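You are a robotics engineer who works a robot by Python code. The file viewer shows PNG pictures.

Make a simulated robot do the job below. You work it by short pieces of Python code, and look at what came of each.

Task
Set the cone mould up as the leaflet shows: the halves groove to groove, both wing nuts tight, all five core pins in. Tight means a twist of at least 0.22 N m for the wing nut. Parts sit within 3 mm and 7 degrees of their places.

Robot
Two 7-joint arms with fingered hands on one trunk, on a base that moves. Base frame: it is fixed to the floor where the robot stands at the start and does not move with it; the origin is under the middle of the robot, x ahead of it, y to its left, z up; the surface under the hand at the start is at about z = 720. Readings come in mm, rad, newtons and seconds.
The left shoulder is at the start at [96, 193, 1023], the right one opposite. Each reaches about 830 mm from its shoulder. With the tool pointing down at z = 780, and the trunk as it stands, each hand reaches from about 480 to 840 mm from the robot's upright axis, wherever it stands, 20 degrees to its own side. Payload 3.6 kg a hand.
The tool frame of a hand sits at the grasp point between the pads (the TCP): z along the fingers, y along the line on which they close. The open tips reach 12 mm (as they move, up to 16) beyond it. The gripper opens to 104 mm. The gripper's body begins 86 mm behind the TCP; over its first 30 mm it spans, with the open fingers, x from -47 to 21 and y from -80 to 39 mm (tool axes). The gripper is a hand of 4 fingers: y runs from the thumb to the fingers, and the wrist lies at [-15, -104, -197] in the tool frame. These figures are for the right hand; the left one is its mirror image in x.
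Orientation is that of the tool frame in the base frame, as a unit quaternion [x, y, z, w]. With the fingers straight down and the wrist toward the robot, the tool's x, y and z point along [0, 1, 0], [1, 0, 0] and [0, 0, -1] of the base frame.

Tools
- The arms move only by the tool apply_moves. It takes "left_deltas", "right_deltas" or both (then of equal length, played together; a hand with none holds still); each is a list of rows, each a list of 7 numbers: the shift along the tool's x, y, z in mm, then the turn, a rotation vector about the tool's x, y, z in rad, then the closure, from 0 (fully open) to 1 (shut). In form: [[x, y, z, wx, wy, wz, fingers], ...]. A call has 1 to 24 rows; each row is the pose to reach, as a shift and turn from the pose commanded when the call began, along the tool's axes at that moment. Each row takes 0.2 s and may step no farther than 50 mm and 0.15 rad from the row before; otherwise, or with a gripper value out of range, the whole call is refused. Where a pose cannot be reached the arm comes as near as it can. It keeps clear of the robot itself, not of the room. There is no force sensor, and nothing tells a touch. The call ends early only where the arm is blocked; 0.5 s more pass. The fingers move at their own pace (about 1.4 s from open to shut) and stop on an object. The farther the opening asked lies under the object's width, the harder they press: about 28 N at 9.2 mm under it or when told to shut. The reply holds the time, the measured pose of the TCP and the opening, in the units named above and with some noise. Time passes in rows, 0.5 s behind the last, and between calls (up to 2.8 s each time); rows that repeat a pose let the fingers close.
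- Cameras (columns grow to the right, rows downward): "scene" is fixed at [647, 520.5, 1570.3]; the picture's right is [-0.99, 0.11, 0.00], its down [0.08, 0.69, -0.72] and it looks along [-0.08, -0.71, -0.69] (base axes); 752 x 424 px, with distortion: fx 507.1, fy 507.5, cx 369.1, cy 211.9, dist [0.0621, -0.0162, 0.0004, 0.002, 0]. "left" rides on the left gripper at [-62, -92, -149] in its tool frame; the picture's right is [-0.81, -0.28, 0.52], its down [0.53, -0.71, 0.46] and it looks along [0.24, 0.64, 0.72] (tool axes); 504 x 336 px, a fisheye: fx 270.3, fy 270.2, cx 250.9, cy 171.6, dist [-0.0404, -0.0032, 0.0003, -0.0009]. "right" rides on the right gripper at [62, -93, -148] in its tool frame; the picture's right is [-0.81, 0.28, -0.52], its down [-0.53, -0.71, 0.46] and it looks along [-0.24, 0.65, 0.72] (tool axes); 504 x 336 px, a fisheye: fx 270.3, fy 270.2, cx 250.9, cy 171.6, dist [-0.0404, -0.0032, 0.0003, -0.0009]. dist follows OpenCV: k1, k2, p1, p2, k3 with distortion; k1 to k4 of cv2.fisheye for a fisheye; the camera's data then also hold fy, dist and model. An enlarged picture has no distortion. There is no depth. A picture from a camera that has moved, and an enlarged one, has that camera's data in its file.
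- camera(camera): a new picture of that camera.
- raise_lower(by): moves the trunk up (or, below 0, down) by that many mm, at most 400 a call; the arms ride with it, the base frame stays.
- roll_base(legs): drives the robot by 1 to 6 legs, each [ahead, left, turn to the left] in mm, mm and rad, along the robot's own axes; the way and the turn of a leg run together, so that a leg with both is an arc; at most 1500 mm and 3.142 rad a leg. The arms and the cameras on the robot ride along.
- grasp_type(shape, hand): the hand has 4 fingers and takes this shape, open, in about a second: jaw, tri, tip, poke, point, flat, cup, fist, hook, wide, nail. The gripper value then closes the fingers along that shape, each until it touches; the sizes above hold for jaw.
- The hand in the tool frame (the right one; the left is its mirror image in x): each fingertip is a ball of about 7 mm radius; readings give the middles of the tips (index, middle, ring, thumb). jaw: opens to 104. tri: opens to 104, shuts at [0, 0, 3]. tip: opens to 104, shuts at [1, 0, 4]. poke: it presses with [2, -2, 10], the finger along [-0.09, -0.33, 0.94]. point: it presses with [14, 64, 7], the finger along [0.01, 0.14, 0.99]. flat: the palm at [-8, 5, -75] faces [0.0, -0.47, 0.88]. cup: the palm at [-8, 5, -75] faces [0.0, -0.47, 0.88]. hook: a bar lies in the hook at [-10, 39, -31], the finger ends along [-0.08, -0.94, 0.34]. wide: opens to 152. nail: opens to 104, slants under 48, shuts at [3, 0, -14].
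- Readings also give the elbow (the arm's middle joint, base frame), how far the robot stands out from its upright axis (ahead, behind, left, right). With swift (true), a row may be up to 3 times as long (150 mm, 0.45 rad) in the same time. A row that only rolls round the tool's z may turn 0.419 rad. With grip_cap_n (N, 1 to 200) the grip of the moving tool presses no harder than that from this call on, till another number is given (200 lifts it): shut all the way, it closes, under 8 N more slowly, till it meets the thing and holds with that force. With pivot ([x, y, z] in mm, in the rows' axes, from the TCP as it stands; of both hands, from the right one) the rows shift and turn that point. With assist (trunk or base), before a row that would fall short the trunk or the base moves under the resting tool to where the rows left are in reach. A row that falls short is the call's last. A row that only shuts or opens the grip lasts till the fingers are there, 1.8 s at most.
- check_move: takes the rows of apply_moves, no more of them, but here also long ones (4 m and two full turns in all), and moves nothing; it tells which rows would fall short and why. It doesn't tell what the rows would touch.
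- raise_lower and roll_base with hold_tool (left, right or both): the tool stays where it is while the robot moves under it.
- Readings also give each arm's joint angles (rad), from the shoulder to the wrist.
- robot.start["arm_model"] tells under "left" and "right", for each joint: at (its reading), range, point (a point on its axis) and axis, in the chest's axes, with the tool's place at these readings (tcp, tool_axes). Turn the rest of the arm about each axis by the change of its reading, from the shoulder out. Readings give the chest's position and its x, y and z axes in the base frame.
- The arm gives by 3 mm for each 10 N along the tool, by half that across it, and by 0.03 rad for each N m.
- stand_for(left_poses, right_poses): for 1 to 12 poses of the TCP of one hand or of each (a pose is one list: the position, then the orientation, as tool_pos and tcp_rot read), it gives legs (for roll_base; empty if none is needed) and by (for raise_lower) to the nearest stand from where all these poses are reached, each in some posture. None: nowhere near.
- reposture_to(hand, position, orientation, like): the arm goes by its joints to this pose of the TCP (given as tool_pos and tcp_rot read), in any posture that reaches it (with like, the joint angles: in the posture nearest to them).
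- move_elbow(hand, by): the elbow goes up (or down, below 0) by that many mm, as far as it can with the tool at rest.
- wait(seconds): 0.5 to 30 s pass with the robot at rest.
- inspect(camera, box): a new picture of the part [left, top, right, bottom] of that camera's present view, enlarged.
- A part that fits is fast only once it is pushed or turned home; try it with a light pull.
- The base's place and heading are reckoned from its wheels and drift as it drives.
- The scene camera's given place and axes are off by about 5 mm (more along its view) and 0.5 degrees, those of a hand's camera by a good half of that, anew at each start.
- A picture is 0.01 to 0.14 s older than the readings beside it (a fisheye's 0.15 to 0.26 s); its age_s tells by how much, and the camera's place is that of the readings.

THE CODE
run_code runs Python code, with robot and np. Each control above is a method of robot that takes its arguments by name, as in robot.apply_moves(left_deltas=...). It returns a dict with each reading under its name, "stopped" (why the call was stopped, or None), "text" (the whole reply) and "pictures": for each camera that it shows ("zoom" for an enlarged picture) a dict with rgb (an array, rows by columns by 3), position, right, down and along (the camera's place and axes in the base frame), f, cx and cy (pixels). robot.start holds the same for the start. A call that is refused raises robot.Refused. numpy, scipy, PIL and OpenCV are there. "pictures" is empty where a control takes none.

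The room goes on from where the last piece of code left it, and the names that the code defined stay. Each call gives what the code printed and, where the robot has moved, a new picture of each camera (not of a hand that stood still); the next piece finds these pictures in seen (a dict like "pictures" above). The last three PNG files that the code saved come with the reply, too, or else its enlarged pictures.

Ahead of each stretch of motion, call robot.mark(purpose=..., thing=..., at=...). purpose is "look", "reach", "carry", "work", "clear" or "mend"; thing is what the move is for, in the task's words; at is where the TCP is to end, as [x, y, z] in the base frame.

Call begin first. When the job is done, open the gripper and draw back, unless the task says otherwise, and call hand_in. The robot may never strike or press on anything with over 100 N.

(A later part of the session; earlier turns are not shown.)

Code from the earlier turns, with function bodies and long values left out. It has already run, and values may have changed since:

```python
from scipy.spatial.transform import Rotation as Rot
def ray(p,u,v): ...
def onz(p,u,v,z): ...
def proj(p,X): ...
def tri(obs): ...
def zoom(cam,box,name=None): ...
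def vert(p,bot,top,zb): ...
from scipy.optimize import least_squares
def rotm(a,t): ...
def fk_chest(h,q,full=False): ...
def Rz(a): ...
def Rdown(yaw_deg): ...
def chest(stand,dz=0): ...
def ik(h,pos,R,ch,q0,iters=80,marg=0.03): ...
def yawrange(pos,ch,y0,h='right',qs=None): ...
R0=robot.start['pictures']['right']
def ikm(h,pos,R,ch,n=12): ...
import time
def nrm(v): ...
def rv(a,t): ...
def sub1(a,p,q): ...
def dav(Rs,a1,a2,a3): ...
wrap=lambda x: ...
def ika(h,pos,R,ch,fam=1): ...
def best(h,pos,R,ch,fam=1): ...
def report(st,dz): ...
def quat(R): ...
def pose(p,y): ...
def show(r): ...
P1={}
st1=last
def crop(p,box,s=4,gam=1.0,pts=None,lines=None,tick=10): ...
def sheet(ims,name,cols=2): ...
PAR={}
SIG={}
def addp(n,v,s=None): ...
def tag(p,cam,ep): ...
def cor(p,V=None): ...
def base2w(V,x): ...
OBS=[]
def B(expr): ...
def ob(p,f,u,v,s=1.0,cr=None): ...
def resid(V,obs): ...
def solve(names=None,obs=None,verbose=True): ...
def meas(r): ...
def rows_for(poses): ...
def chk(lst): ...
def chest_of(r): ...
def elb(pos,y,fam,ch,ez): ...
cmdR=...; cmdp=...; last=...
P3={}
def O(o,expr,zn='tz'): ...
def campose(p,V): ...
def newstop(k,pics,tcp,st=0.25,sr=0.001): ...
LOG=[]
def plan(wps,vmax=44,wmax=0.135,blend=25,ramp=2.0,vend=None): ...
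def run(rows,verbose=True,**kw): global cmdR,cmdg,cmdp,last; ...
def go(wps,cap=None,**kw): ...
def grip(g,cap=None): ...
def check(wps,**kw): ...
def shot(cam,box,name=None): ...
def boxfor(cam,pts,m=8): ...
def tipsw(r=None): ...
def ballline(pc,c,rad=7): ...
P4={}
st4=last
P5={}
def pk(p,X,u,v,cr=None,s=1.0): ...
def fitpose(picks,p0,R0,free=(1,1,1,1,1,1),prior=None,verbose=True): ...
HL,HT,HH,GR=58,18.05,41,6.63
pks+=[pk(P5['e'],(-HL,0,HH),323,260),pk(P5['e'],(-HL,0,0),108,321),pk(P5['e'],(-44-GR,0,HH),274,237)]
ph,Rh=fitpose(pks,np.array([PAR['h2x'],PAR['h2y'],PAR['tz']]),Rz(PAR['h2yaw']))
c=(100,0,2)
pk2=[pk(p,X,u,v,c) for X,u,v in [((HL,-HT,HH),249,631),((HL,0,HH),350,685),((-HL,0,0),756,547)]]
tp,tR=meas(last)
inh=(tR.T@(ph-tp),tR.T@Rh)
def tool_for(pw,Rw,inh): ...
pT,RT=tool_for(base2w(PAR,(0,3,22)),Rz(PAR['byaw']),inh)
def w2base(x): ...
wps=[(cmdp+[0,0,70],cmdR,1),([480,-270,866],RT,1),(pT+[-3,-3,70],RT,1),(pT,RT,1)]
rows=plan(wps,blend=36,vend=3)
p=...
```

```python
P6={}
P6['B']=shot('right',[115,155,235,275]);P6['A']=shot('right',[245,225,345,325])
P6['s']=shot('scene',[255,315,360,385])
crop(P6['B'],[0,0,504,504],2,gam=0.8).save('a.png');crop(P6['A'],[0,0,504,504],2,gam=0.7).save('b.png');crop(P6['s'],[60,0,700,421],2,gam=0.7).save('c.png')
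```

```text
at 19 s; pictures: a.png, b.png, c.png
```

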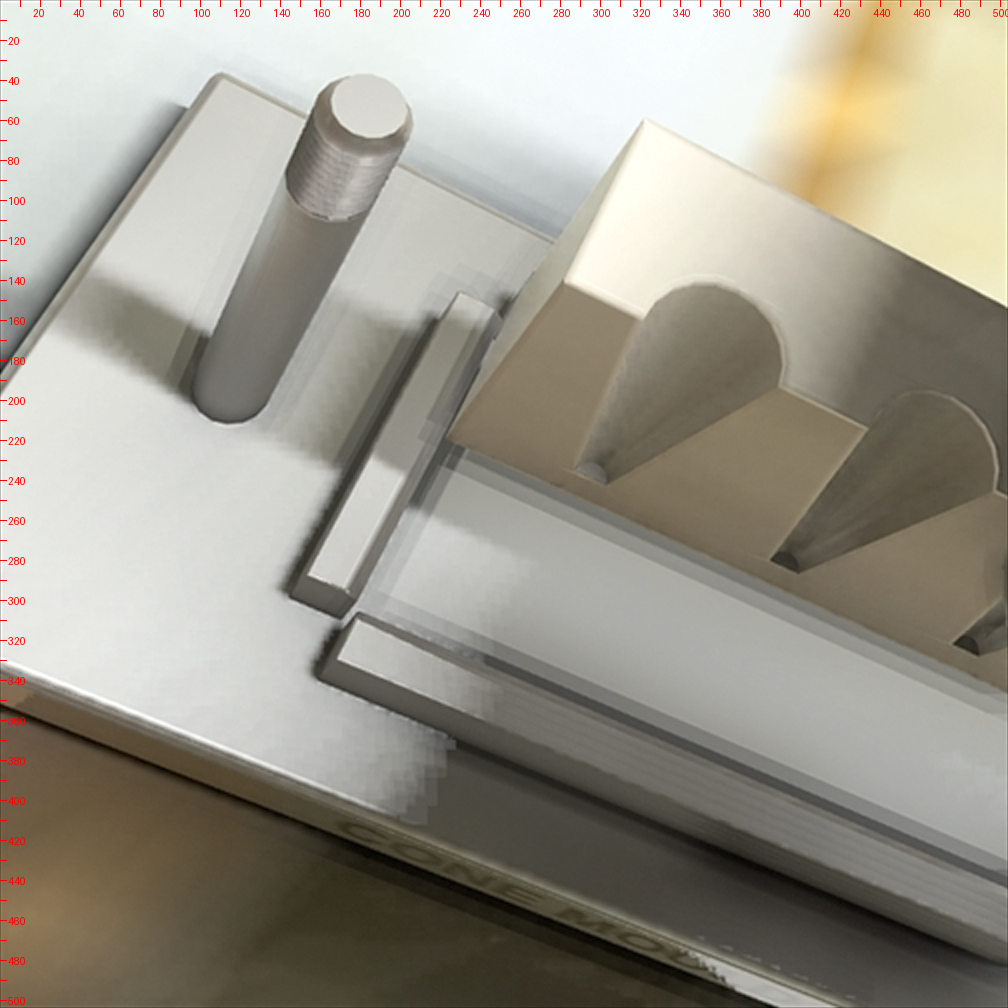

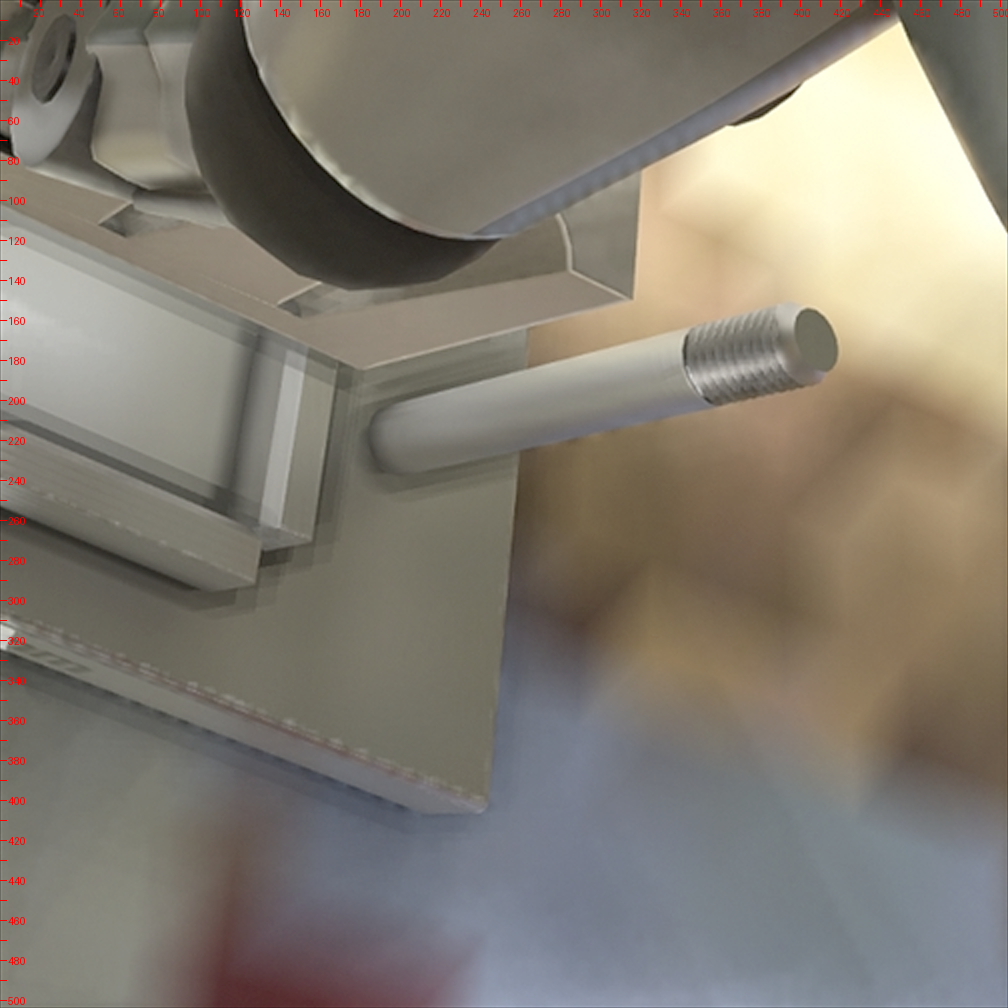

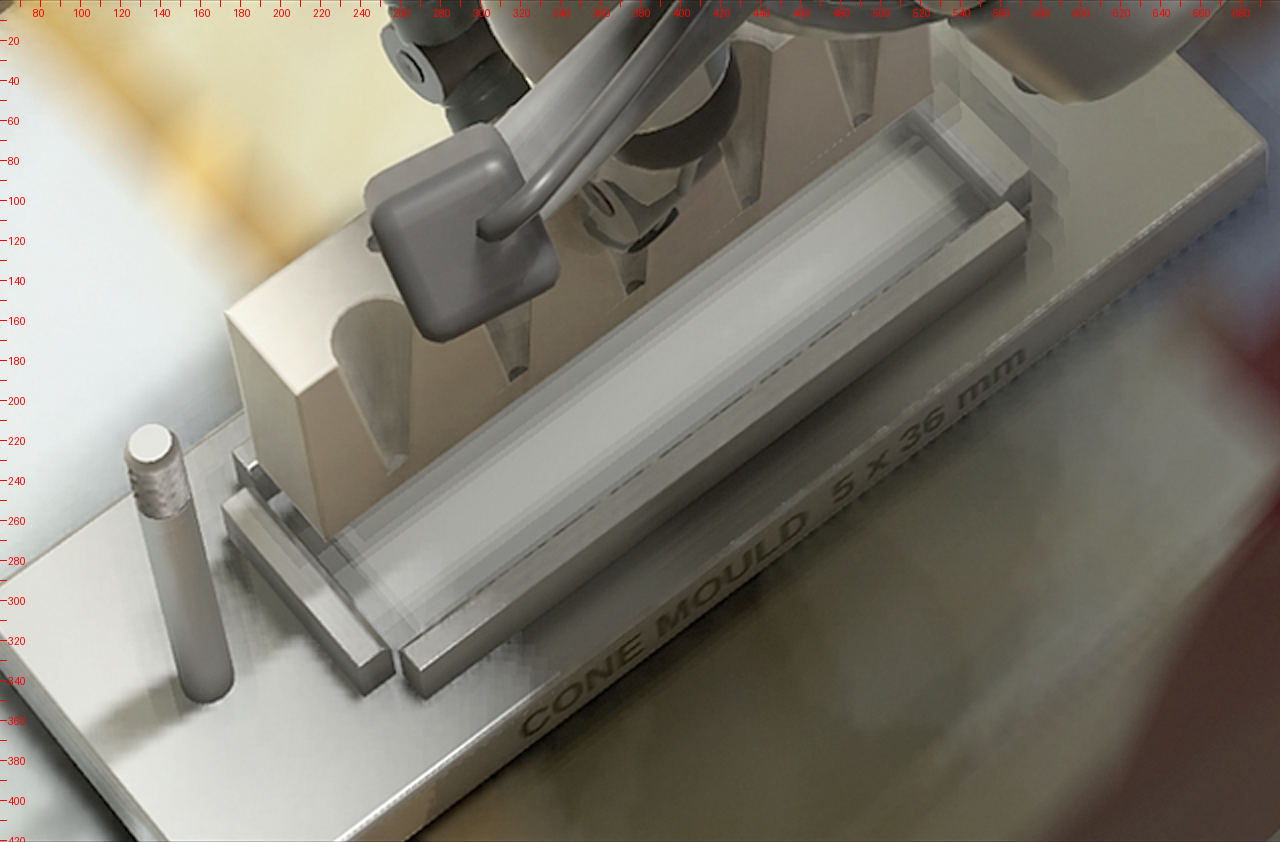

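```python
newstop('k6',P6.values(),last['right_tool_pos'],0.4,0.001)
c=(0,0,2)
for e,u,v in [('sp,0,hs',369,106),('sp,0,0',229,386),('pl+rt,-sl,rh',459,292),('pl+rt,sl,rh',308,575),('pl+rt,sl,0',288,597),('pl,sl,0',341,619),('ll,pw+rt,rh',336,657),('ll,pw+rt,0',317,677)]: ob(P6['B'],B(e),u,v,1.0,c)
for e,u,v in [('-sp,0,hs',816,340),('-ll,pw+rt,rh',256,583),('-pl-rt,sl,rh',312,542)]: ob(P6['A'],B(e),u,v,1.2,c)
c=(60,0,2)
for e,u,v in [('sp,0,hs',151,443),('pl+rt,sl,0',365,697),('pl+rt,sl,rh',359,667),('ll,pw+rt,0',425,700),('ll,pw+rt,rh',421,671),('pl+rt,-sl,rh',222,508),('ll,-pw-rt,rh',233,452)]: ob(P6['s'],B(e),u,v,0.8,c)
solve()
c=(0,0,2);p=P6['B']
pks=[pk(p,X,u,v,c) for X,u,v in [((HL,-HT,HH),645,119),((HL,0,HH),563,280),((HL,0,0),447,439),((44+GR,0,HH),641,319),((44-GR,0,HH),779,387),((22+GR,0,HH),866,429),((22-GR,0,HH),995,491)]]
pks+=[pk(P6['A'],X,u,v,c) for X,u,v in [((-HL,0,HH),633,299),((-HL,0,0),361,371),((-44-GR,0,HH),569,272)]]
pks+=[pk(P6['s'],X,u,v,(60,0,2),0.7) for X,u,v in [((HL,-HT,HH),225,314),((HL,0,HH),298,396),((HL,0,0),327,541),((-HL,0,0),933,96)]]
ph,Rh=fitpose(pks,base2w(PAR,(0,3,22)),Rz(PAR['byaw']))
def rel(ph,Rh):
    print('in base frame',w2base(ph),'ypr',Rot.from_matrix(Rz(PAR['byaw']).T@Rh).as_euler('ZYX',degrees=True))
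rel(ph,Rh)
tp,tR=meas(last);inh=(tR.T@(ph-tp),tR.T@Rh);print(inh)
```

```text
scene_t0=-4.969(1.8) scene_r0=0.004538(0.0012) scene_t1=0.4802(2.2) scene_r1=0.0108(0.0016) scene_t2=-6.412(2.1) scene_r2=-0.001056(0.0015) right_t0=-2.537(1.4) right_r0=-0.0007013(0.0012) right_t1=1.465(1.3) right_r1=-0.003962(0.0013) right_t2=-2.48(1.9) right_r2=0.001179(0.001) left_t0=0.01449(2) left_r0=0.003097(0.0036) left_t1=0.1408(2) left_r1=0.001574(0.0036) left_t2=-2.189(2.3) left_r2=0.00105(0.0036) dx=0.8913(0.9) dy=2.491(0.91) dth=0.003049(0.0015) bx=701.6(0.64) by=1.766(0.62) bz=731.5(2.6) byaw=0.621(0.0011) sp=80.07(0.085) hs=65.77(0.18) pl=58.51(0.1) pw=18.6(0.081) rt=5.773(0.078) rh=8.556(0.11) ll=57.86(0.079) sl=17.9(0.046) ch=1.586(0.23) bl=99.04(0.29) bw=34.2(0.23) h1x=341.3(0.69) h1y=-402.3(0.69) h1yaw=2.527(0.0017) h2x=292.6(0.73) h2y=-486.9(0.72) h2yaw=0.6517(0.0019) tz=721.6(2.6) hl=57.99(0.09) ht=18.12(0.1) hh=41.09(0.24) gr=6.628(0.067) pp=22.02(0.05) rx=238.5(0.73) ry=-482.6(0.7) ryaw=0.6316(0.0014) rl=95.07(0.15) rw=17.98(0.082) rth=9.46(0.25) k0_t0=-0.01134(0.4) k0_r0=0.0005137(0.00094) k0_t1=0.003184(0.4) k0_r1=-0.0002074(0.0009) k0_t2=0.005394(0.37) k0_r2=0.0002785(0.00099) k1_t0=-0.1322(0.36) k1_r0=-8.55e-05(0.00092) k1_t1=-0.3977(0.42) k1_r1=0.0001705(0.00093) k1_t2=-0.2647(0.31) k1_r2=-0.0004852(0.00083) k2_t0=0.1078(0.42) k2_r0=0.003026(0.0017) k2_t1=0.6189(0.52) k2_r1=-0.0002027(0.0014) k2_t2=-0.2467(0.42) k2_r2=1.115e-05(0.0013) k3_t0=-0.2621(0.38) k3_r0=-1.907e-05(0.00096) k3_t1=0.06377(0.35) k3_r1=3.246e-05(0.00094) k3_t2=-0.551(0.43) k3_r2=0.0003963(0.00083) k4_t0=0.3498(0.38) k4_r0=-0.0001573(0.00097) k4_t1=-0.1321(0.36) k4_r1=0.0002552(0.00095) k4_t2=0.5606(0.41) k4_r2=-0.000612(0.00087) k6_t0=0.008833(0.38) k6_r0=-0.0002344(0.00096) k6_t1=0.05165(0.39)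 k6_r1=0.0005672(0.001) k6_t2=0.4219(0.36) k6_r2=0.0004245(0.00087)
rms 0.639939118088728
  out right h2:pp+gr,0,hh 193.8 141.8 [2.18 0.56]
  out scene h1:-hl,-ht,0 159.2 298.8 [-1.25  2.03]
  out scene h2:hl,0,hh 250.0 335.0 [ 4.43 -0.21]
fit pos [699.72   6.87 755.7 ] ypr [36.09  0.15 -0.64] sd [0.0993, 0.3118, 0.3511, 0.0043, 0.0031, 0.0022] 
  res [-1.8, 0.2, -0.6, 0.9, -2.6, 1.0, 0.2, 0.8, 0.1, 0.4, 0.3, 0.6, -0.6, 0.7, -2.0, 0.4, 0.0, 0.5, -0.3, -0.9, -1.5, -4.9, -1.3, -4.5, -0.4, -2.7, 1.4, -6.2]
in base frame [ 1.44  5.24 24.22] ypr [ 0.51  0.15 -0.64]
(array([-0.01, -9.9 , 35.94]), array([[ 1.  , -0.08, -0.  ],
       [-0.08, -1.  , -0.01],
       [-0.  ,  0.02, -1.  ]]))
at 19 s; pictures: none, as the robot has not moved
```

```python
def fitpose(picks,p0,R0,free=(1,1,1,1,1,1),prior=None,verbose=True):
    cs={id(q[0]):cor(q[0]) for q in picks};free=np.array(free,bool)
    def un(x):
        y=np.zeros(6);y[free]=x;return p0+y[:3],Rot.from_rotvec(y[3:]).as_matrix()@R0,y
    def F(x):
        p,R,y=un(x);e=np.concatenate([(proj(cs[id(q)],R@X+p)[0]-(u,v))/s for q,X,u,v,s in picks])
        return e if prior is None else np.r_[e,y/np.array(prior)]
    r=least_squares(F,np.zeros(free.sum()),x_scale=np.array([1,1,1,.02,.02,.02])[free],method='lm',diff_step=None)
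    p,R,y=un(r.x);sd=np.sqrt(np.diag(np.linalg.pinv(r.jac.T@r.jac)))
    if verbose: print('fit pos',p,'ypr',Rot.from_matrix(R).as_euler('ZYX',degrees=True),'sd',np.round(sd,4).tolist(),'\n  res',np.round(r.fun[:2*len(picks)],1).tolist())
    return p,R
pks=[(q,X,u,v,(1.5 if q['cam']=='right' else 0.7)) for q,X,u,v,s in pks]
ph,Rh=fitpose(pks,ph,Rh);rel(ph,Rh)
tp,tR=meas(last);inh=(tR.T@(ph-tp),tR.T@Rh);print(inh)
def boxlines(pc,p,R,lo,hi):
    C=np.array([[x,y,z] for x in (lo[0],hi[0]) for y in (lo[1],hi[1]) for z in (lo[2],hi[2])],float)@R.T+p;uv=proj(pc,C)
    return [[uv[i],uv[j]] for i in range(8) for j in range(i) if bin(i^j).count('1')==1]
halfl=lambda pc,p,R:boxlines(pc,p,R,(-HL,-HT,0),(HL,0,HH))
crop(P6['s'],[60,0,700,421],2,gam=0.7,lines=halfl(cor(P6['s']),ph,Rh)).save('a.png')
crop(P6['B'],[0,0,504,504],2,gam=0.7,lines=halfl(cor(P6['B']),ph,Rh)).save('b.png')
```

```text
fit pos [699.69   7.24 755.5 ] ypr [36.18  0.01 -0.36] sd [0.1052, 0.2779, 0.3745, 0.0038, 0.0032, 0.0022] 
  res [-2.0, 0.8, -1.1, 1.2, -3.0, 1.6, -0.5, 1.1, -0.6, 0.8, -0.5, 1.0, -1.0, 0.9, -2.4, 0.4, -1.2, 1.0, -1.3, -0.4, -1.3, -3.6, -1.1, -3.4, 0.0, -0.6, 1.5, -4.2]
in base frame [ 1.63  5.56 24.02] ypr [ 0.6   0.01 -0.36]
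(array([  0.16, -10.23,  36.14]), array([[ 1.  , -0.08, -0.01],
       [-0.08, -1.  , -0.01],
       [-0.  ,  0.01, -1.  ]]))
at 19 s; pictures: a.png, b.png
```

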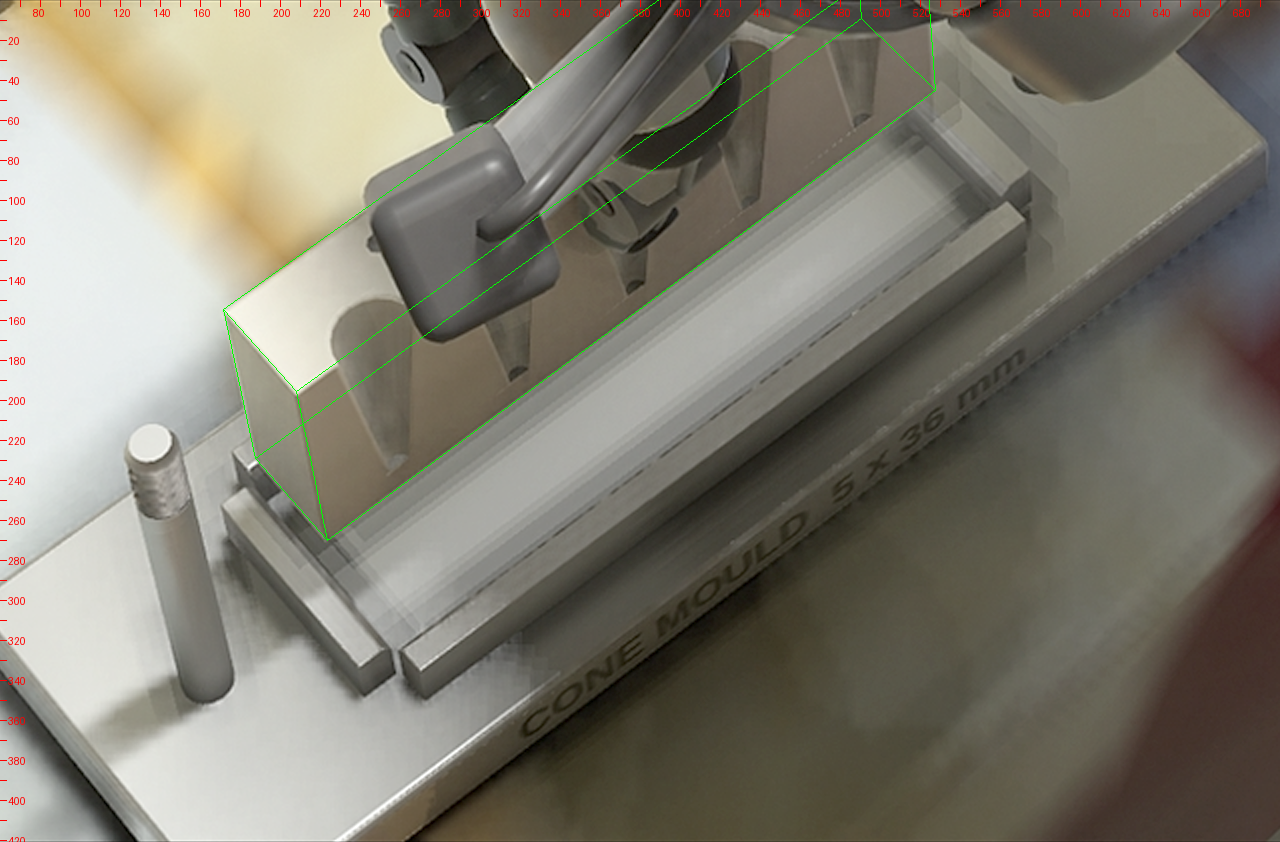

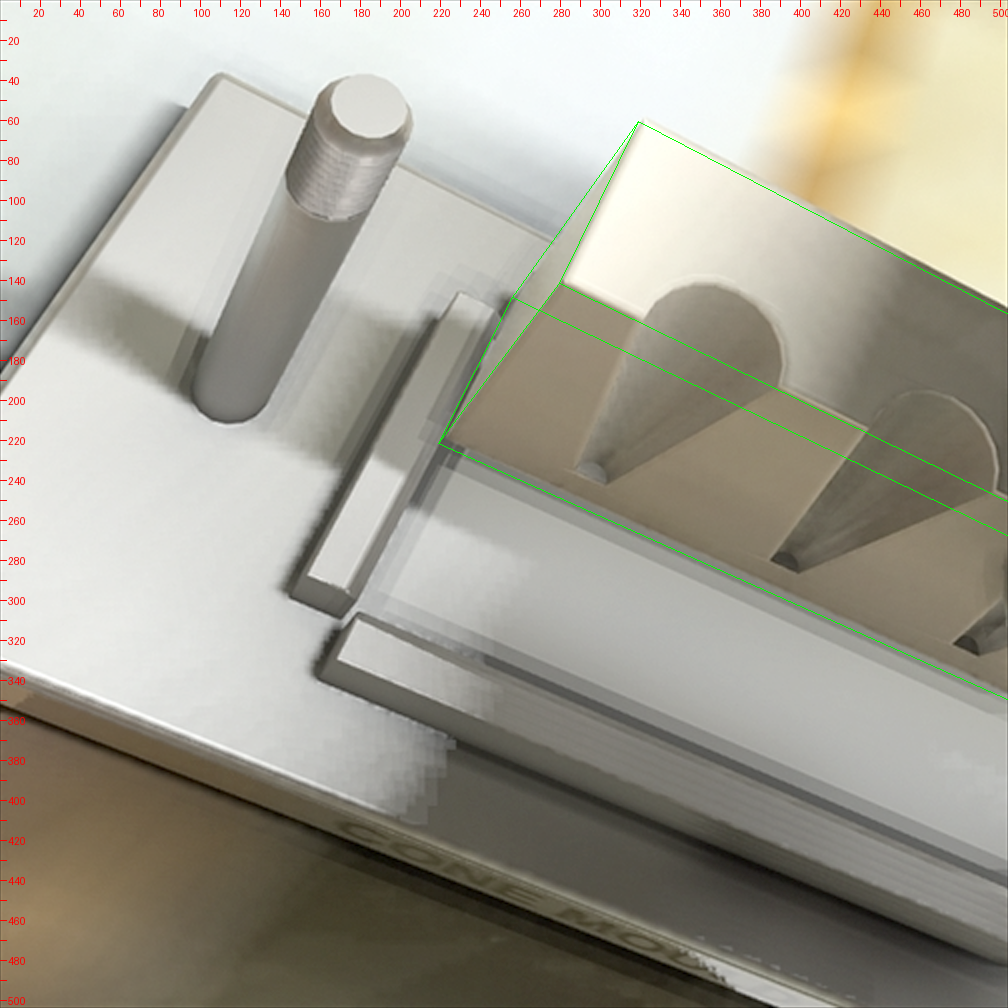

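```python
def toolnow():
    p=robot.camera(camera='right')['pictures']['right']
    Rc=np.stack([p['right'],p['down'],p['along']],1);u_,_,vt=np.linalg.svd(Rc);Rc=u_@vt
    Rt=Rc@HE_R.T;return np.array(p['position'])-Rt@HE_t,Rt
tp0=np.array(robot.start['right_tool_pos']);tR0=Rot.from_quat(robot.start['right_tcp_rot']).as_matrix()
hs_=[]
for pic,rd in ((R0,robot.start),(P4['t'],st4),(P1['r'],st1)):
    a,b=meas(rd);hs_.append((b.T@(pic['position']-a),b.T@np.stack([pic['right'],pic['down'],pic['along']],1)));print(hs_[-1][0],np.round(hs_[-1][1],4).ravel().tolist())
HE_t=hs_[0][0];u_,_,vt=np.linalg.svd(hs_[0][1]);HE_R=u_@vt
print(toolnow(),meas(last))
def aim(pw,Rw,inh,keep=1.0):
    """command that brings the held part to (pw,Rw), keeping the present tracking offset"""
    pT,RT=tool_for(pw,Rw,inh);tp,tR=meas(last)
    return pT+keep*(cmdp-tp),Rot.from_rotvec(keep*Rot.from_matrix(cmdR@tR.T).as_rotvec()).as_matrix()@RT
Rb=Rz(PAR['byaw'])
a1=aim(base2w(PAR,(0,2.5,13)),Rb,inh);a2=aim(base2w(PAR,(0,2.0,3.5)),Rb,inh)
robot.mark(purpose='carry',thing='first mould half',at=a2[0].tolist())
r=go([(*a1,1),(*a2,1)],vmax=5,blend=4)
tp,tR=meas(last);rel(tp+tR@inh[0],tR@inh[1])
```

```text
[  60.8  -92.9 -148. ] [-0.8108, -0.532, -0.2439, 0.2747, -0.7139, 0.6442, -0.5167, 0.4553, 0.725]
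[  60.03  -91.57 -146.75] [-0.8105, -0.5331, -0.2427, 0.2767, -0.7137, 0.6435, -0.5163, 0.4543, 0.726]
[  60.7   -94.29 -147.5 ] [-0.8103, -0.5324, -0.245, 0.2742, -0.7137, 0.6445, -0.518, 0.4551, 0.7243]
(array([706.55,  -1.82, 792.58]), array([[ 0.85,  0.52, -0.  ],
       [ 0.52, -0.85,  0.  ],
       [-0.  , -0.  , -1.  ]])) (array([705.1,  -1.6, 791.6]), array([[ 0.85,  0.52, -0.01],
       [ 0.52, -0.85,  0.  ],
       [-0.01, -0.  , -1.  ]]))
t 20.2 pos [707.9  -6.1 770.3] err [ 0.88 -0.27 -0.5 ] rot err [-0.0017, -0.0025, 0.0022] open 8.8 g 1
  tips [[9.7, 10.6, 3.9], [-8.4, 13.0, 2.5], [-25.9, -3.9, -65.6], [1.0, -10.5, 3.1]] q [1.525, 0.815, -1.297, 1.881, 0.564, -1.824, 1.997] elbow [472.8, -155.5, 993.1] chest z 1127.2
in base frame [1.37 0.26 2.72] ypr [ 0.13  0.01 -0.36]
at 20 s; pictures: scene, right
```

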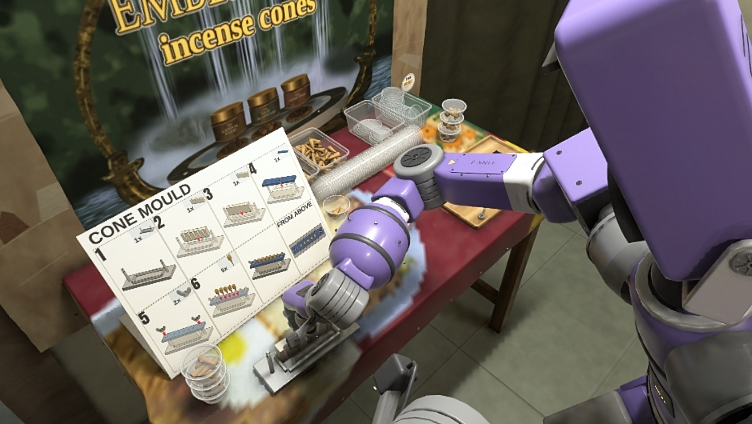

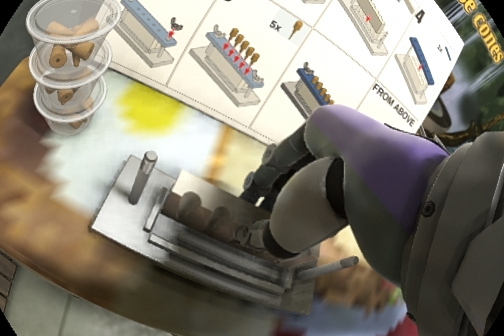

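```python
HE_t=np.array([62,-93,-148.])
def toolof(p,V=None):
    if V is None:
        Rc=np.stack([p['right'],p['down'],p['along']],1);u_,_,vt=np.linalg.svd(Rc);Rc=u_@vt;o=np.array(p['position'])
    else:
        V=dict(V);V.update({f'right_{a}{i}':0 for a in 'tr' for i in range(3)});o,Rc=campose(p,V)
    Rt=Rc@HE_R.T;return o-Rt@HE_t,Rt
print('k3 cmd',[300,-488,845],'read [301.1 -488.7 844.6] cam',toolof(P3['h2'])[0],'vis',toolof(P3['h2'],PAR)[0])
print('k4 cmd',LOG[0][0],'read',st4['right_tool_pos'],'cam',toolof(P4['h2'])[0],'vis',toolof(P4['h2'],PAR)[0])
print('k5 cam',toolof(P5['h2'])[0])
print('k6 cmd',LOG[2][0],'read',LOG[2][3]['right_tool_pos'],'cam',toolof(P6['B'])[0],'in reply',toolof(LOG[2][3]['pictures']['right'])[0] if LOG[2][3]['pictures'] else None,'vis',toolof(P6['B'],PAR)[0])
P7={}
P7['B']=shot('right',[115,145,235,265]);P7['A']=shot('right',[255,225,365,335])
P7['s']=shot('scene',[255,315,360,385])
print('k7 cmd',cmdp,'read',last['right_tool_pos'],'cam',toolof(P7['B'])[0])
crop(P7['B'],[0,0,504,504],2,gam=0.7).save('a.png');crop(P7['A'],[0,0,504,504],2,gam=0.7).save('b.png');crop(P7['s'],[60,0,700,421],2,gam=0.7).save('c.png')
```

```text
k3 cmd [300, -488, 845] read [301.1 -488.7 844.6] cam [ 299.8  -489.33  844.45] vis [ 299.53 -489.27  843.9 ]
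k4 cmd [ 298.55 -493.52  759.4 ] read [297.4, -492.6, 759.1] cam [ 296.78 -494.75  757.7 ] vis [ 297.13 -494.88  758.26]
k5 cam [ 296.82 -494.75  757.5 ]
k6 cmd [706.24  -1.74 791.39] read [705.1, -1.6, 791.6] cam [705.58  -2.52 792.59] in reply None vis [705.59  -2.47 793.01]
k7 cmd [707.02  -5.83 770.8 ] read [707.9, -6.1, 770.3] cam [707.6   -5.58 768.83]
at 20 s; pictures: a.png, b.png, c.png
```

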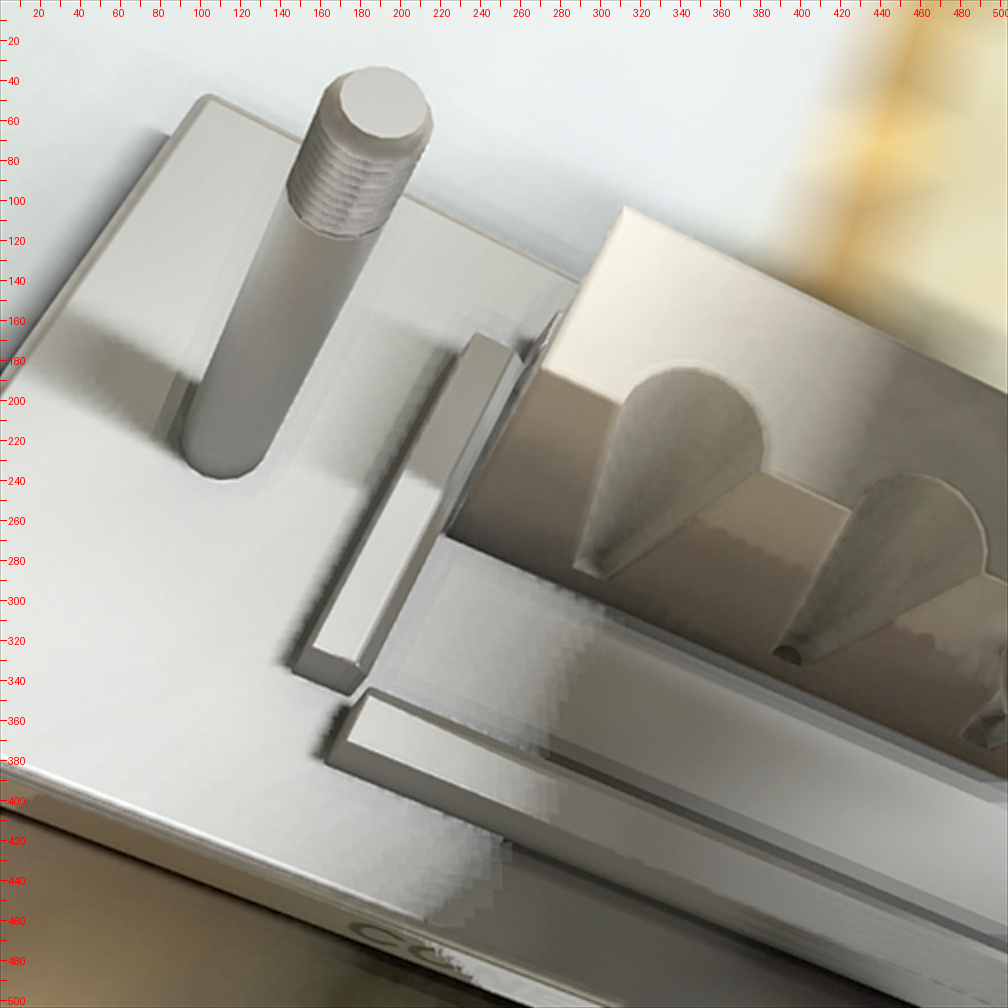

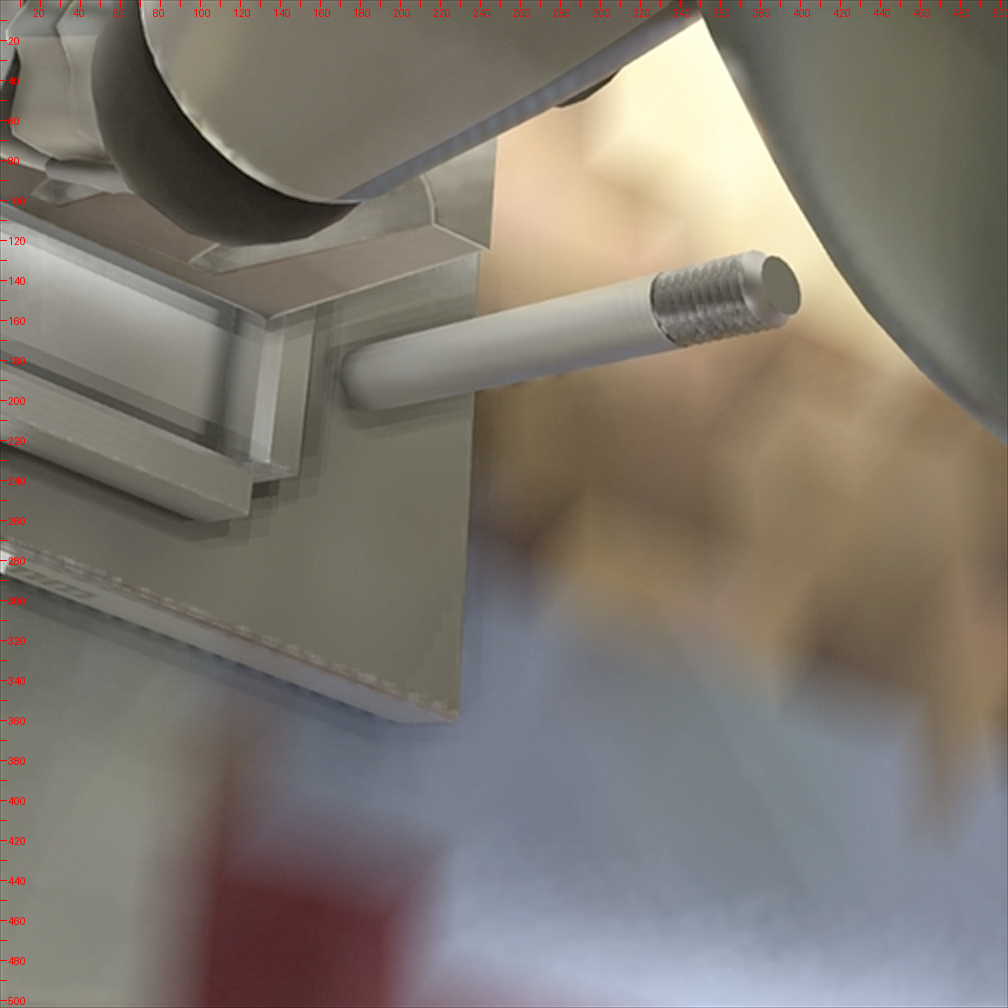

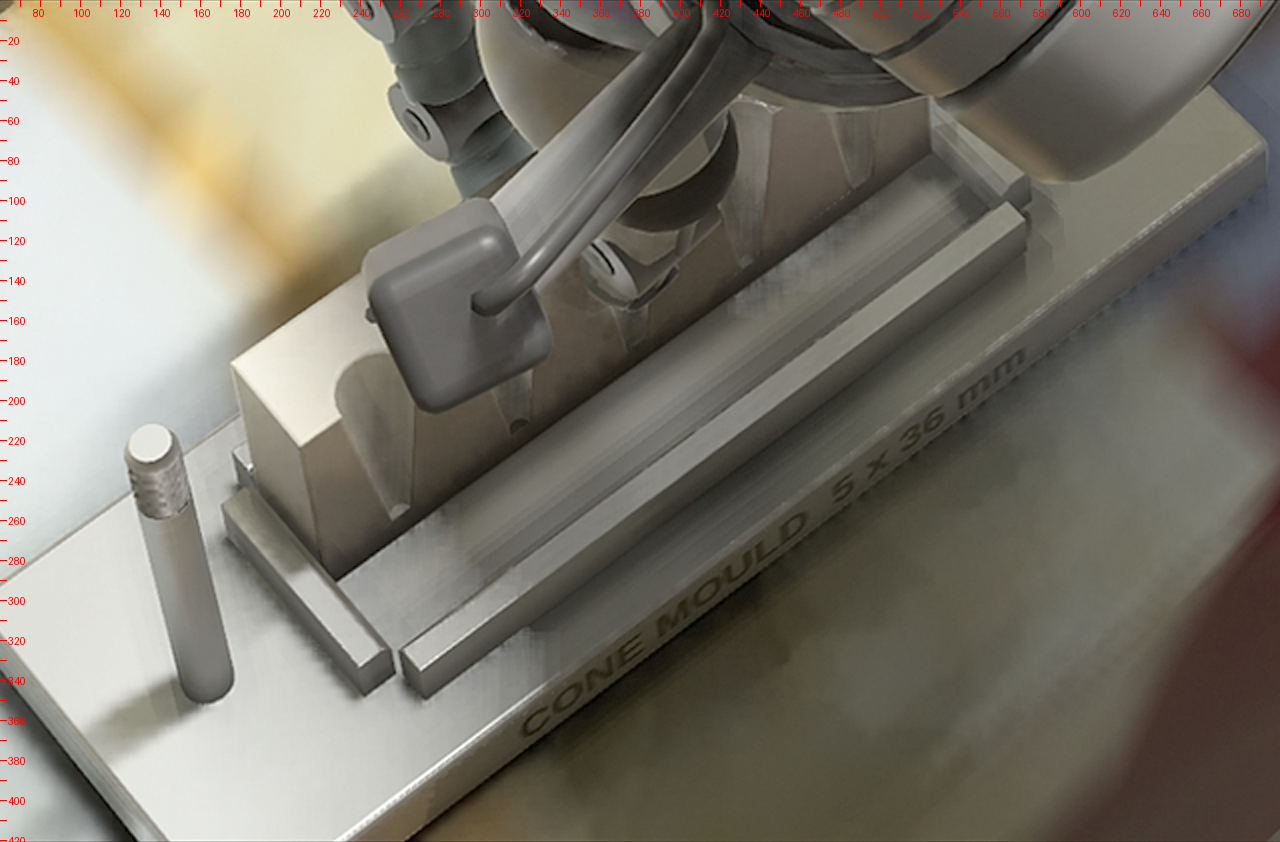

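```python
newstop('k7',P7.values(),last['right_tool_pos'],1.0,0.002)
for k in ('k0','k1','k2','k3','k4','k6'):
    for i in range(3): SIG[f'{k}_t{i}']=1.0;SIG[f'{k}_r{i}']=0.002
c=(0,0,2)
for e,u,v in [('sp,0,hs',383,102),('sp,0,0',223,441),('pl+rt,-sl,rh',475,332),('pl+rt,sl,rh',311,647),('pl+rt,sl,0',291,671),('pl,sl,0',349,696),('ll,pw+rt,rh',346,739),('ll,pw+rt,0',325,762)]: ob(P7['B'],B(e),u,v,1.0,c)
for e,u,v in [('-sp,0,hs',781,285),('-ll,pw+rt,rh',249,516),('-pl-rt,sl,rh',298,476)]: ob(P7['A'],B(e),u,v,1.2,c)
# held half at stops 6 and 7 as free 6-dof objects
def F6(o,X):
    X=np.array(X,float)
    f=lambda V:Rot.from_euler('ZYX',[V[o+'a0'],V[o+'a1'],V[o+'a2']]).as_matrix()@X+[V[o+'x'],V[o+'y'],V[o+'z']];f.name=o+str(X);return f
def add6(o,p,R):
    for n,v in zip(('x','y','z','a0','a1','a2'),np.r_[p,Rot.from_matrix(R).as_euler('ZYX')]): addp(o+n,v,None)
def get6(o): return np.array([PAR[o+k] for k in 'xyz']),Rot.from_euler('ZYX',[PAR[o+'a%d'%i] for i in range(3)]).as_matrix()
add6('g6',ph,Rh)
for q,X,u,v,s in pks: ob(q,F6('g6',X),u,v,1.0)
add6('g7',base2w(PAR,(0,1,2)),Rb)
for X,u,v in [((HL,-HT,HH),625,205),((HL,0,HH),541,367),((HL,0,0),444,535),((44+GR,0,HH),620,405),((44-GR,0,HH),762,470),((22+GR,0,HH),852,512),((22-GR,0,HH),985,573)]: ob(P7['B'],F6('g7',X),u,v,1.0,c)
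for X,u,v in [((-HL,0,HH),490,250),((-44-GR,0,HH),434,224)]: ob(P7['A'],F6('g7',X),u,v,1.0,c)
for X,u,v in [((HL,-HT,HH),231,364),((HL,0,HH),302,447),((-HL,0,0),932,155)]: ob(P7['s'],F6('g7',X),u,v,0.8,(60,0,2))
t=time.time();solve();print(time.time()-t)
rel(*get6('g6'));rel(*get6('g7'))
for nm,p,cm in (('k3',P3['h2'],[300,-488,845]),('k4',P4['h2'],LOG[0][0]),('k6',P6['B'],LOG[2][0]),('k7',P7['B'],cmdp)): print(nm,'vis-cmd',toolof(p,PAR)[0]-cm,'cam-cmd',toolof(p)[0]-cm)
```

```text
scene_t0=-5.148(2.4) scene_r0=0.003706(0.0013) scene_t1=0.4229(2.3) scene_r1=0.01017(0.002) scene_t2=-8.265(2.4) scene_r2=-0.002915(0.0019) right_t0=-2.705(1.6) right_r0=0.0008143(0.0015) right_t1=1.24(1.4) right_r1=-0.004355(0.0015) right_t2=-2.179(2.1) right_r2=0.0009357(0.0015) left_t0=-0.4689(2.1) left_r0=0.002112(0.0037) left_t1=0.4964(2) left_r1=0.0008383(0.0037) left_t2=-1.728(2.5) left_r2=0.0004847(0.0036) dx=1.079(1.5) dy=1.879(1.5) dth=0.002364(0.0022) bx=702.3(1.1) by=1.839(1.1) bz=730.5(2.6) byaw=0.622(0.0016) sp=80.17(0.11) hs=65.8(0.19) pl=58.63(0.11) pw=18.64(0.08) rt=5.764(0.074) rh=8.55(0.1) ll=57.96(0.092) sl=17.93(0.047) ch=1.612(0.22) bl=99.23(0.3) bw=34.25(0.23) h1x=342(1.2) h1y=-402.6(1.2) h1yaw=2.528(0.0021) h2x=293.2(1.2) h2y=-487.4(1.2) h2yaw=0.6527(0.0023) tz=721.4(2.7) hl=58.05(0.11) ht=18.14(0.1) hh=41.09(0.25) gr=6.636(0.067) pp=22.04(0.054) rx=239.1(1.2) ry=-483.1(1.2) ryaw=0.6326(0.0018) rl=95.18(0.17) rw=18(0.084) rth=9.436(0.25) k0_t0=-0.0728(0.96) k0_r0=0.0004914(0.0015) k0_t1=-0.09105(0.95) k0_r1=0.0003534(0.0015) k0_t2=-0.501(0.77) k0_r2=0.0008676(0.0019) k1_t0=-0.3993(0.76) k1_r0=0.0002038(0.0016) k1_t1=-0.8544(0.82) k1_r1=0.0002381(0.0017) k1_t2=-0.6846(0.56) k1_r2=-0.0002927(0.0012) k2_t0=-0.04817(0.76) k2_r0=0.001082(0.0018) k2_t1=0.8318(0.84) k2_r1=0.000396(0.0017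) k2_t2=-0.5433(0.67) k2_r2=-0.0003238(0.0014) k3_t0=-0.2613(0.68) k3_r0=-1.396e-05(0.0018) k3_t1=-0.01562(0.67) k3_r1=0.0002914(0.0017) k3_t2=-0.4429(0.67) k3_r2=0.0005212(0.0013) k4_t0=0.3997(0.68) k4_r0=-0.0007446(0.0018) k4_t1=-0.2245(0.67) k4_r1=0.001223(0.0017) k4_t2=0.6845(0.65) k4_r2=-0.001136(0.0014) k6_t0=0.1416(0.65) k6_r0=-0.001993(0.0019) k6_t1=0.6376(0.69) k6_r1=0.001657(0.0018) k6_t2=-0.3399(0.61) k6_r2=0.0003214(0.0013) k7_t0=0.1361(0.65) k7_r0=0.0008383(0.0017) k7_t1=-0.4112(0.69) k7_r1=-0.003144(0.0021) k7_t2=2.808(0.64) k7_r2=0.0002712(0.0014) g6x=700.4(1.1) g6y=6.885(1.1) g6z=754.7(2.6) g6a0=0.6288(0.0028) g6a1=0.006283(0.0035) g6a2=-0.01517(0.0045) g7x=701.6(1.1) g7y=2.565(1.1) g7z=735(2.6) g7a0=0.6135(0.003) g7a1=0.04797(0.0042) g7a2=-0.01142(0.0057)
rms 1.0994521758482467
  out right h2:pp+gr,0,hh 193.8 141.8 [2.18 0.52]
  out scene h1:-hl,-ht,0 159.2 298.8 [-1.26  1.86]
  out scene h2:hl,0,hh 250.0 335.0 [ 4.54 -0.25]
  out scene g6[ 58.   -18.05  41.  ] 172.2 156.8 [-0.7  -2.71]
  out scene g6[-58.   0.   0.] 526.2 47.8 [ 0.83 -4.1 ]
  out scene g7[ 58.   -18.05  41.  ] 175.2 181.8 [-4.33  1.54]
  out scene g7[58.  0. 41.] 210.8 223.2 [-4.91  1.42]
  out scene g7[-58.   0.   0.] 525.8 77.2 [  0.57 -11.81]
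27.07819628715515
in base frame [ 1.45  5.17 24.17] ypr [ 0.39  0.36 -0.87]
in base frame [-0.09  0.96  4.49] ypr [-0.48  2.75 -0.65]
k3 vis-cmd [-0.47 -1.35 -1.  ] cam-cmd [-0.2  -1.33 -0.55]
k4 vis-cmd [-1.37 -1.45 -1.01] cam-cmd [-1.77 -1.23 -1.69]
k6 vis-cmd [-0.52 -0.15  0.86] cam-cmd [-0.66 -0.79  1.2 ]
k7 vis-cmd [ 0.72 -0.16  0.84] cam-cmd [ 0.58  0.25 -1.97]
at 20 s; pictures: none, as the robot has not moved
```

```python
OBS[:]=[o for o in OBS if not (o[0] is P7['s'] and o[1].name.startswith('g7[-58')) and not (o[0] is P4['s'] and 'hl,0,hh' in o[1].name)]
q1=shot('scene',[318,312,348,342]);q2=shot('right',[265,240,305,280])
g7=get6('g7')
sheet([crop(q1,[150,0,600,421],1,gam=0.6,tick=0),crop(q1,[150,0,600,421],1,gam=0.6,tick=0,lines=halfl(cor(q1),*g7))],'a.png')
q2['stop']='k7';q2['tcp']=P7['B']['tcp']
riml=lambda pc:boxlines(pc,base2w(PAR,(0,0,0)),Rz(PAR['byaw']),(-PAR['pl']-PAR['rt'],-18,0),(-PAR['pl'],18,8.55))
sheet([crop(q2,[0,0,504,504],1,gam=0.8,tick=0),crop(q2,[0,0,504,504],1,gam=0.8,tick=0,lines=halfl(cor(q2),*g7)+riml(cor(q2)))],'b.png')
print(w2base(g7[0]+g7[1]@[-58,0,0]),w2base(g7[0]+g7[1]@[58,0,0]))
```

```text
[-58.03   1.45   7.27] [57.84  0.47  1.71]
at 20 s; pictures: a.png, b.png
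```

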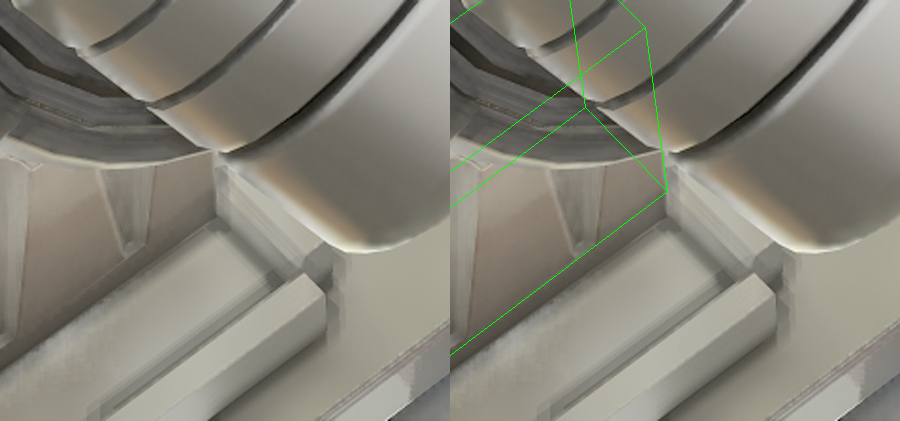

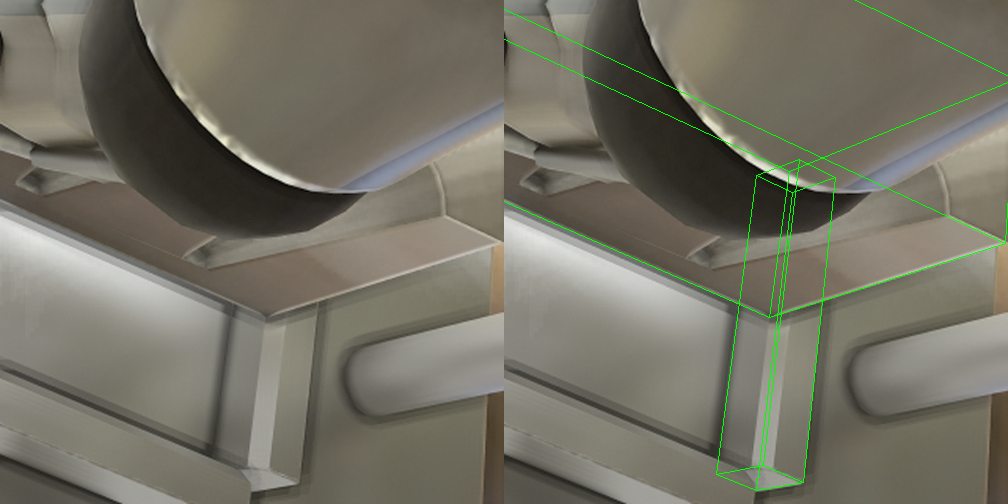

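```python
def camdir(p,u,v,cr=None):
    if cr: l,t,sc=cr;u=l+(u-(sc-1)/2)/sc;v=t+(v-(sc-1)/2)/sc
    return np.array([(u-p['cx'])/p['f'],(v-p['cy'])/p['f']])*200
c=(0,0,2)
print('B top back',camdir(P5['h2'],472,112,c),camdir(P6['B'],645,119,c),camdir(P7['B'],625,205,c))
print('B top front',camdir(P5['h2'],401,253,c),camdir(P6['B'],563,280,c),camdir(P7['B'],541,367,c))
print('B bot front',camdir(P5['h2'],291,402,c),camdir(P6['B'],447,439,c),camdir(P7['B'],444,535,c))
print('A top front',camdir(P5['e'],323,260),camdir(P6['A'],633,299,c),camdir(P7['A'],490,250,c))
print('A bot front',camdir(P5['e'],108,321),camdir(P6['A'],361,371,c),camdir(P7['A'],268,319,c))
print([ (k,p.get('age_s')) for k,p in P7.items()],q1.get('age_s'),q2.get('age_s'))
c=(60,0,2)
s6=[pk(P6['s'],X,u,v,c) for X,u,v in [((HL,-HT,HH),225,314),((HL,0,HH),298,396),((HL,0,0),327,541),((44,0,5),395,465),((22,0,5),517,378),((0,0,5),634,293),((-22,0,5),750,205),((-44,0,5),862,122)]]
s7=[pk(P7['s'],X,u,v,c) for X,u,v in [((HL,-HT,HH),231,364),((HL,0,HH),302,447),((44,0,5),400,515),((22,0,5),520,430),((0,0,5),636,347),((-22,0,5),750,266),((-44,0,5),862,186)]]
rel(*fitpose(s6,*get6('g6'),free=(1,1,0,0,1,1)));rel(*fitpose(s7,base2w(PAR,(0,1,3)),Rb,free=(1,1,0,0,1,1)))
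q3=shot('scene',[268,325,335,385]);crop(q3,[100,0,660,421],2,gam=0.6).save('a.png')
```

```text
B top back [-49.06  -4.  ] [-50.53  -2.46] [-52.04  -1.94]
B top front [-57.58  12.93] [-59.27  14.7 ] [-60.86  15.07]
B bot front [-70.79  30.83] [-71.63  31.64] [-71.04  32.7 ]
A top front [53.37 68.82] [52.15 69.  ] [53.92 68.45]
A bot front [26.57 76.42] [25.84 75.96] [28.71 76.28]
[('B', 0.182), ('A', 0.182), ('s', 0.053)] 0.053 0.182
fit pos [700.85   7.34 754.65] ypr [36.51  0.03 -1.11] sd [0.1373, 0.1408, 0.0052, 0.0036] 
  res [-0.8, -0.7, -0.3, -0.3, -0.8, 0.1, 2.2, 0.7, 0.8, -0.2, 0.5, -1.0, -0.6, 0.6, -1.0, 0.8]
in base frame [ 2.06  5.29 24.17] ypr [ 0.87  0.03 -1.11]
fit pos [702.1    3.98 733.48] ypr [35.65 -0.43 -0.31] sd [0.1478, 0.1466, 0.0054, 0.0038] 
  res [-0.4, -0.7, -0.5, -1.2, 1.2, 1.0, 0.4, 0.7, 0.3, 0.4, -0.2, -0.1, -0.9, -0.1]
in base frame [1.11 1.84 3.  ] ypr [ 0.01 -0.43 -0.31]
at 20 s; pictures: a.png
```

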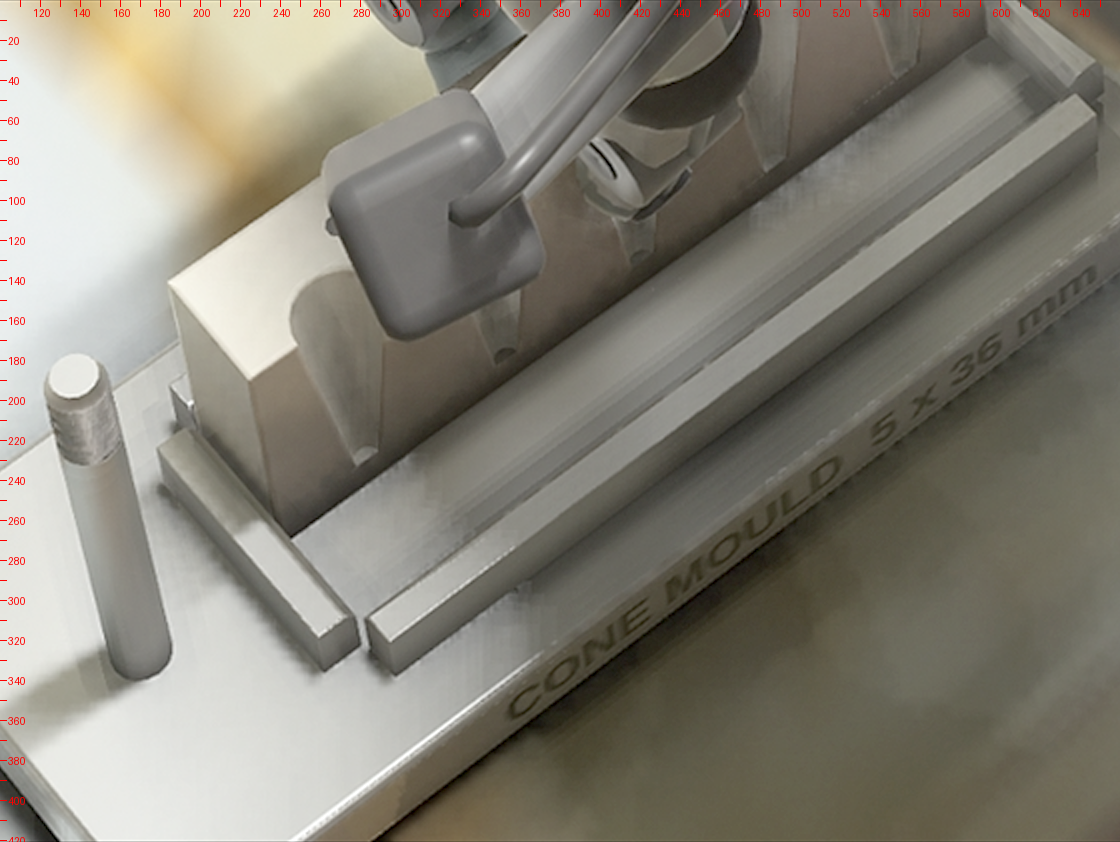

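```python
OBS[:]=[o for o in OBS if not o[1].name.startswith('g7')]
def dbase(d): return Rz(PAR['byaw'])@np.array(d,float)
tgt=cmdp+dbase((-0.2,-2.6,-3.3))
robot.mark(purpose='carry',thing='first mould half',at=tgt.tolist())
r=go([(cmdp+dbase((0,-2.2,-1.5)),cmdR,1),(tgt,cmdR,1)],vmax=2,blend=1)
P8={}
P8['B']=shot('right',[115,145,235,265]);P8['A']=shot('right',[255,225,365,335]);P8['s']=shot('scene',[255,315,360,385])
sheet([crop(P8['B'],[0,0,504,504],1,gam=0.7,tick=0),crop(P8['A'],[0,0,504,504],1,gam=0.7,tick=0)],'a.png');crop(P8['s'],[60,0,700,421],2,gam=0.7).save('c.png')
```

```text
t 21.3 pos [708.6  -6.6 768.9] err [0.23 1.46 1.4 ] rot err [-0.0007, -0.0064, 0.0022] open 8.9 g 1
  tips [[9.7, 10.6, 3.9], [-8.4, 13.0, 2.5], [-25.9, -3.9, -65.6], [0.0, -9.8, 2.4]] q [1.522, 0.817, -1.295, 1.876, 0.56, -1.815, 1.995] elbow [472.8, -155.5, 993.1] chest z 1127.3
at 21 s; pictures: scene, a.png, c.png
```

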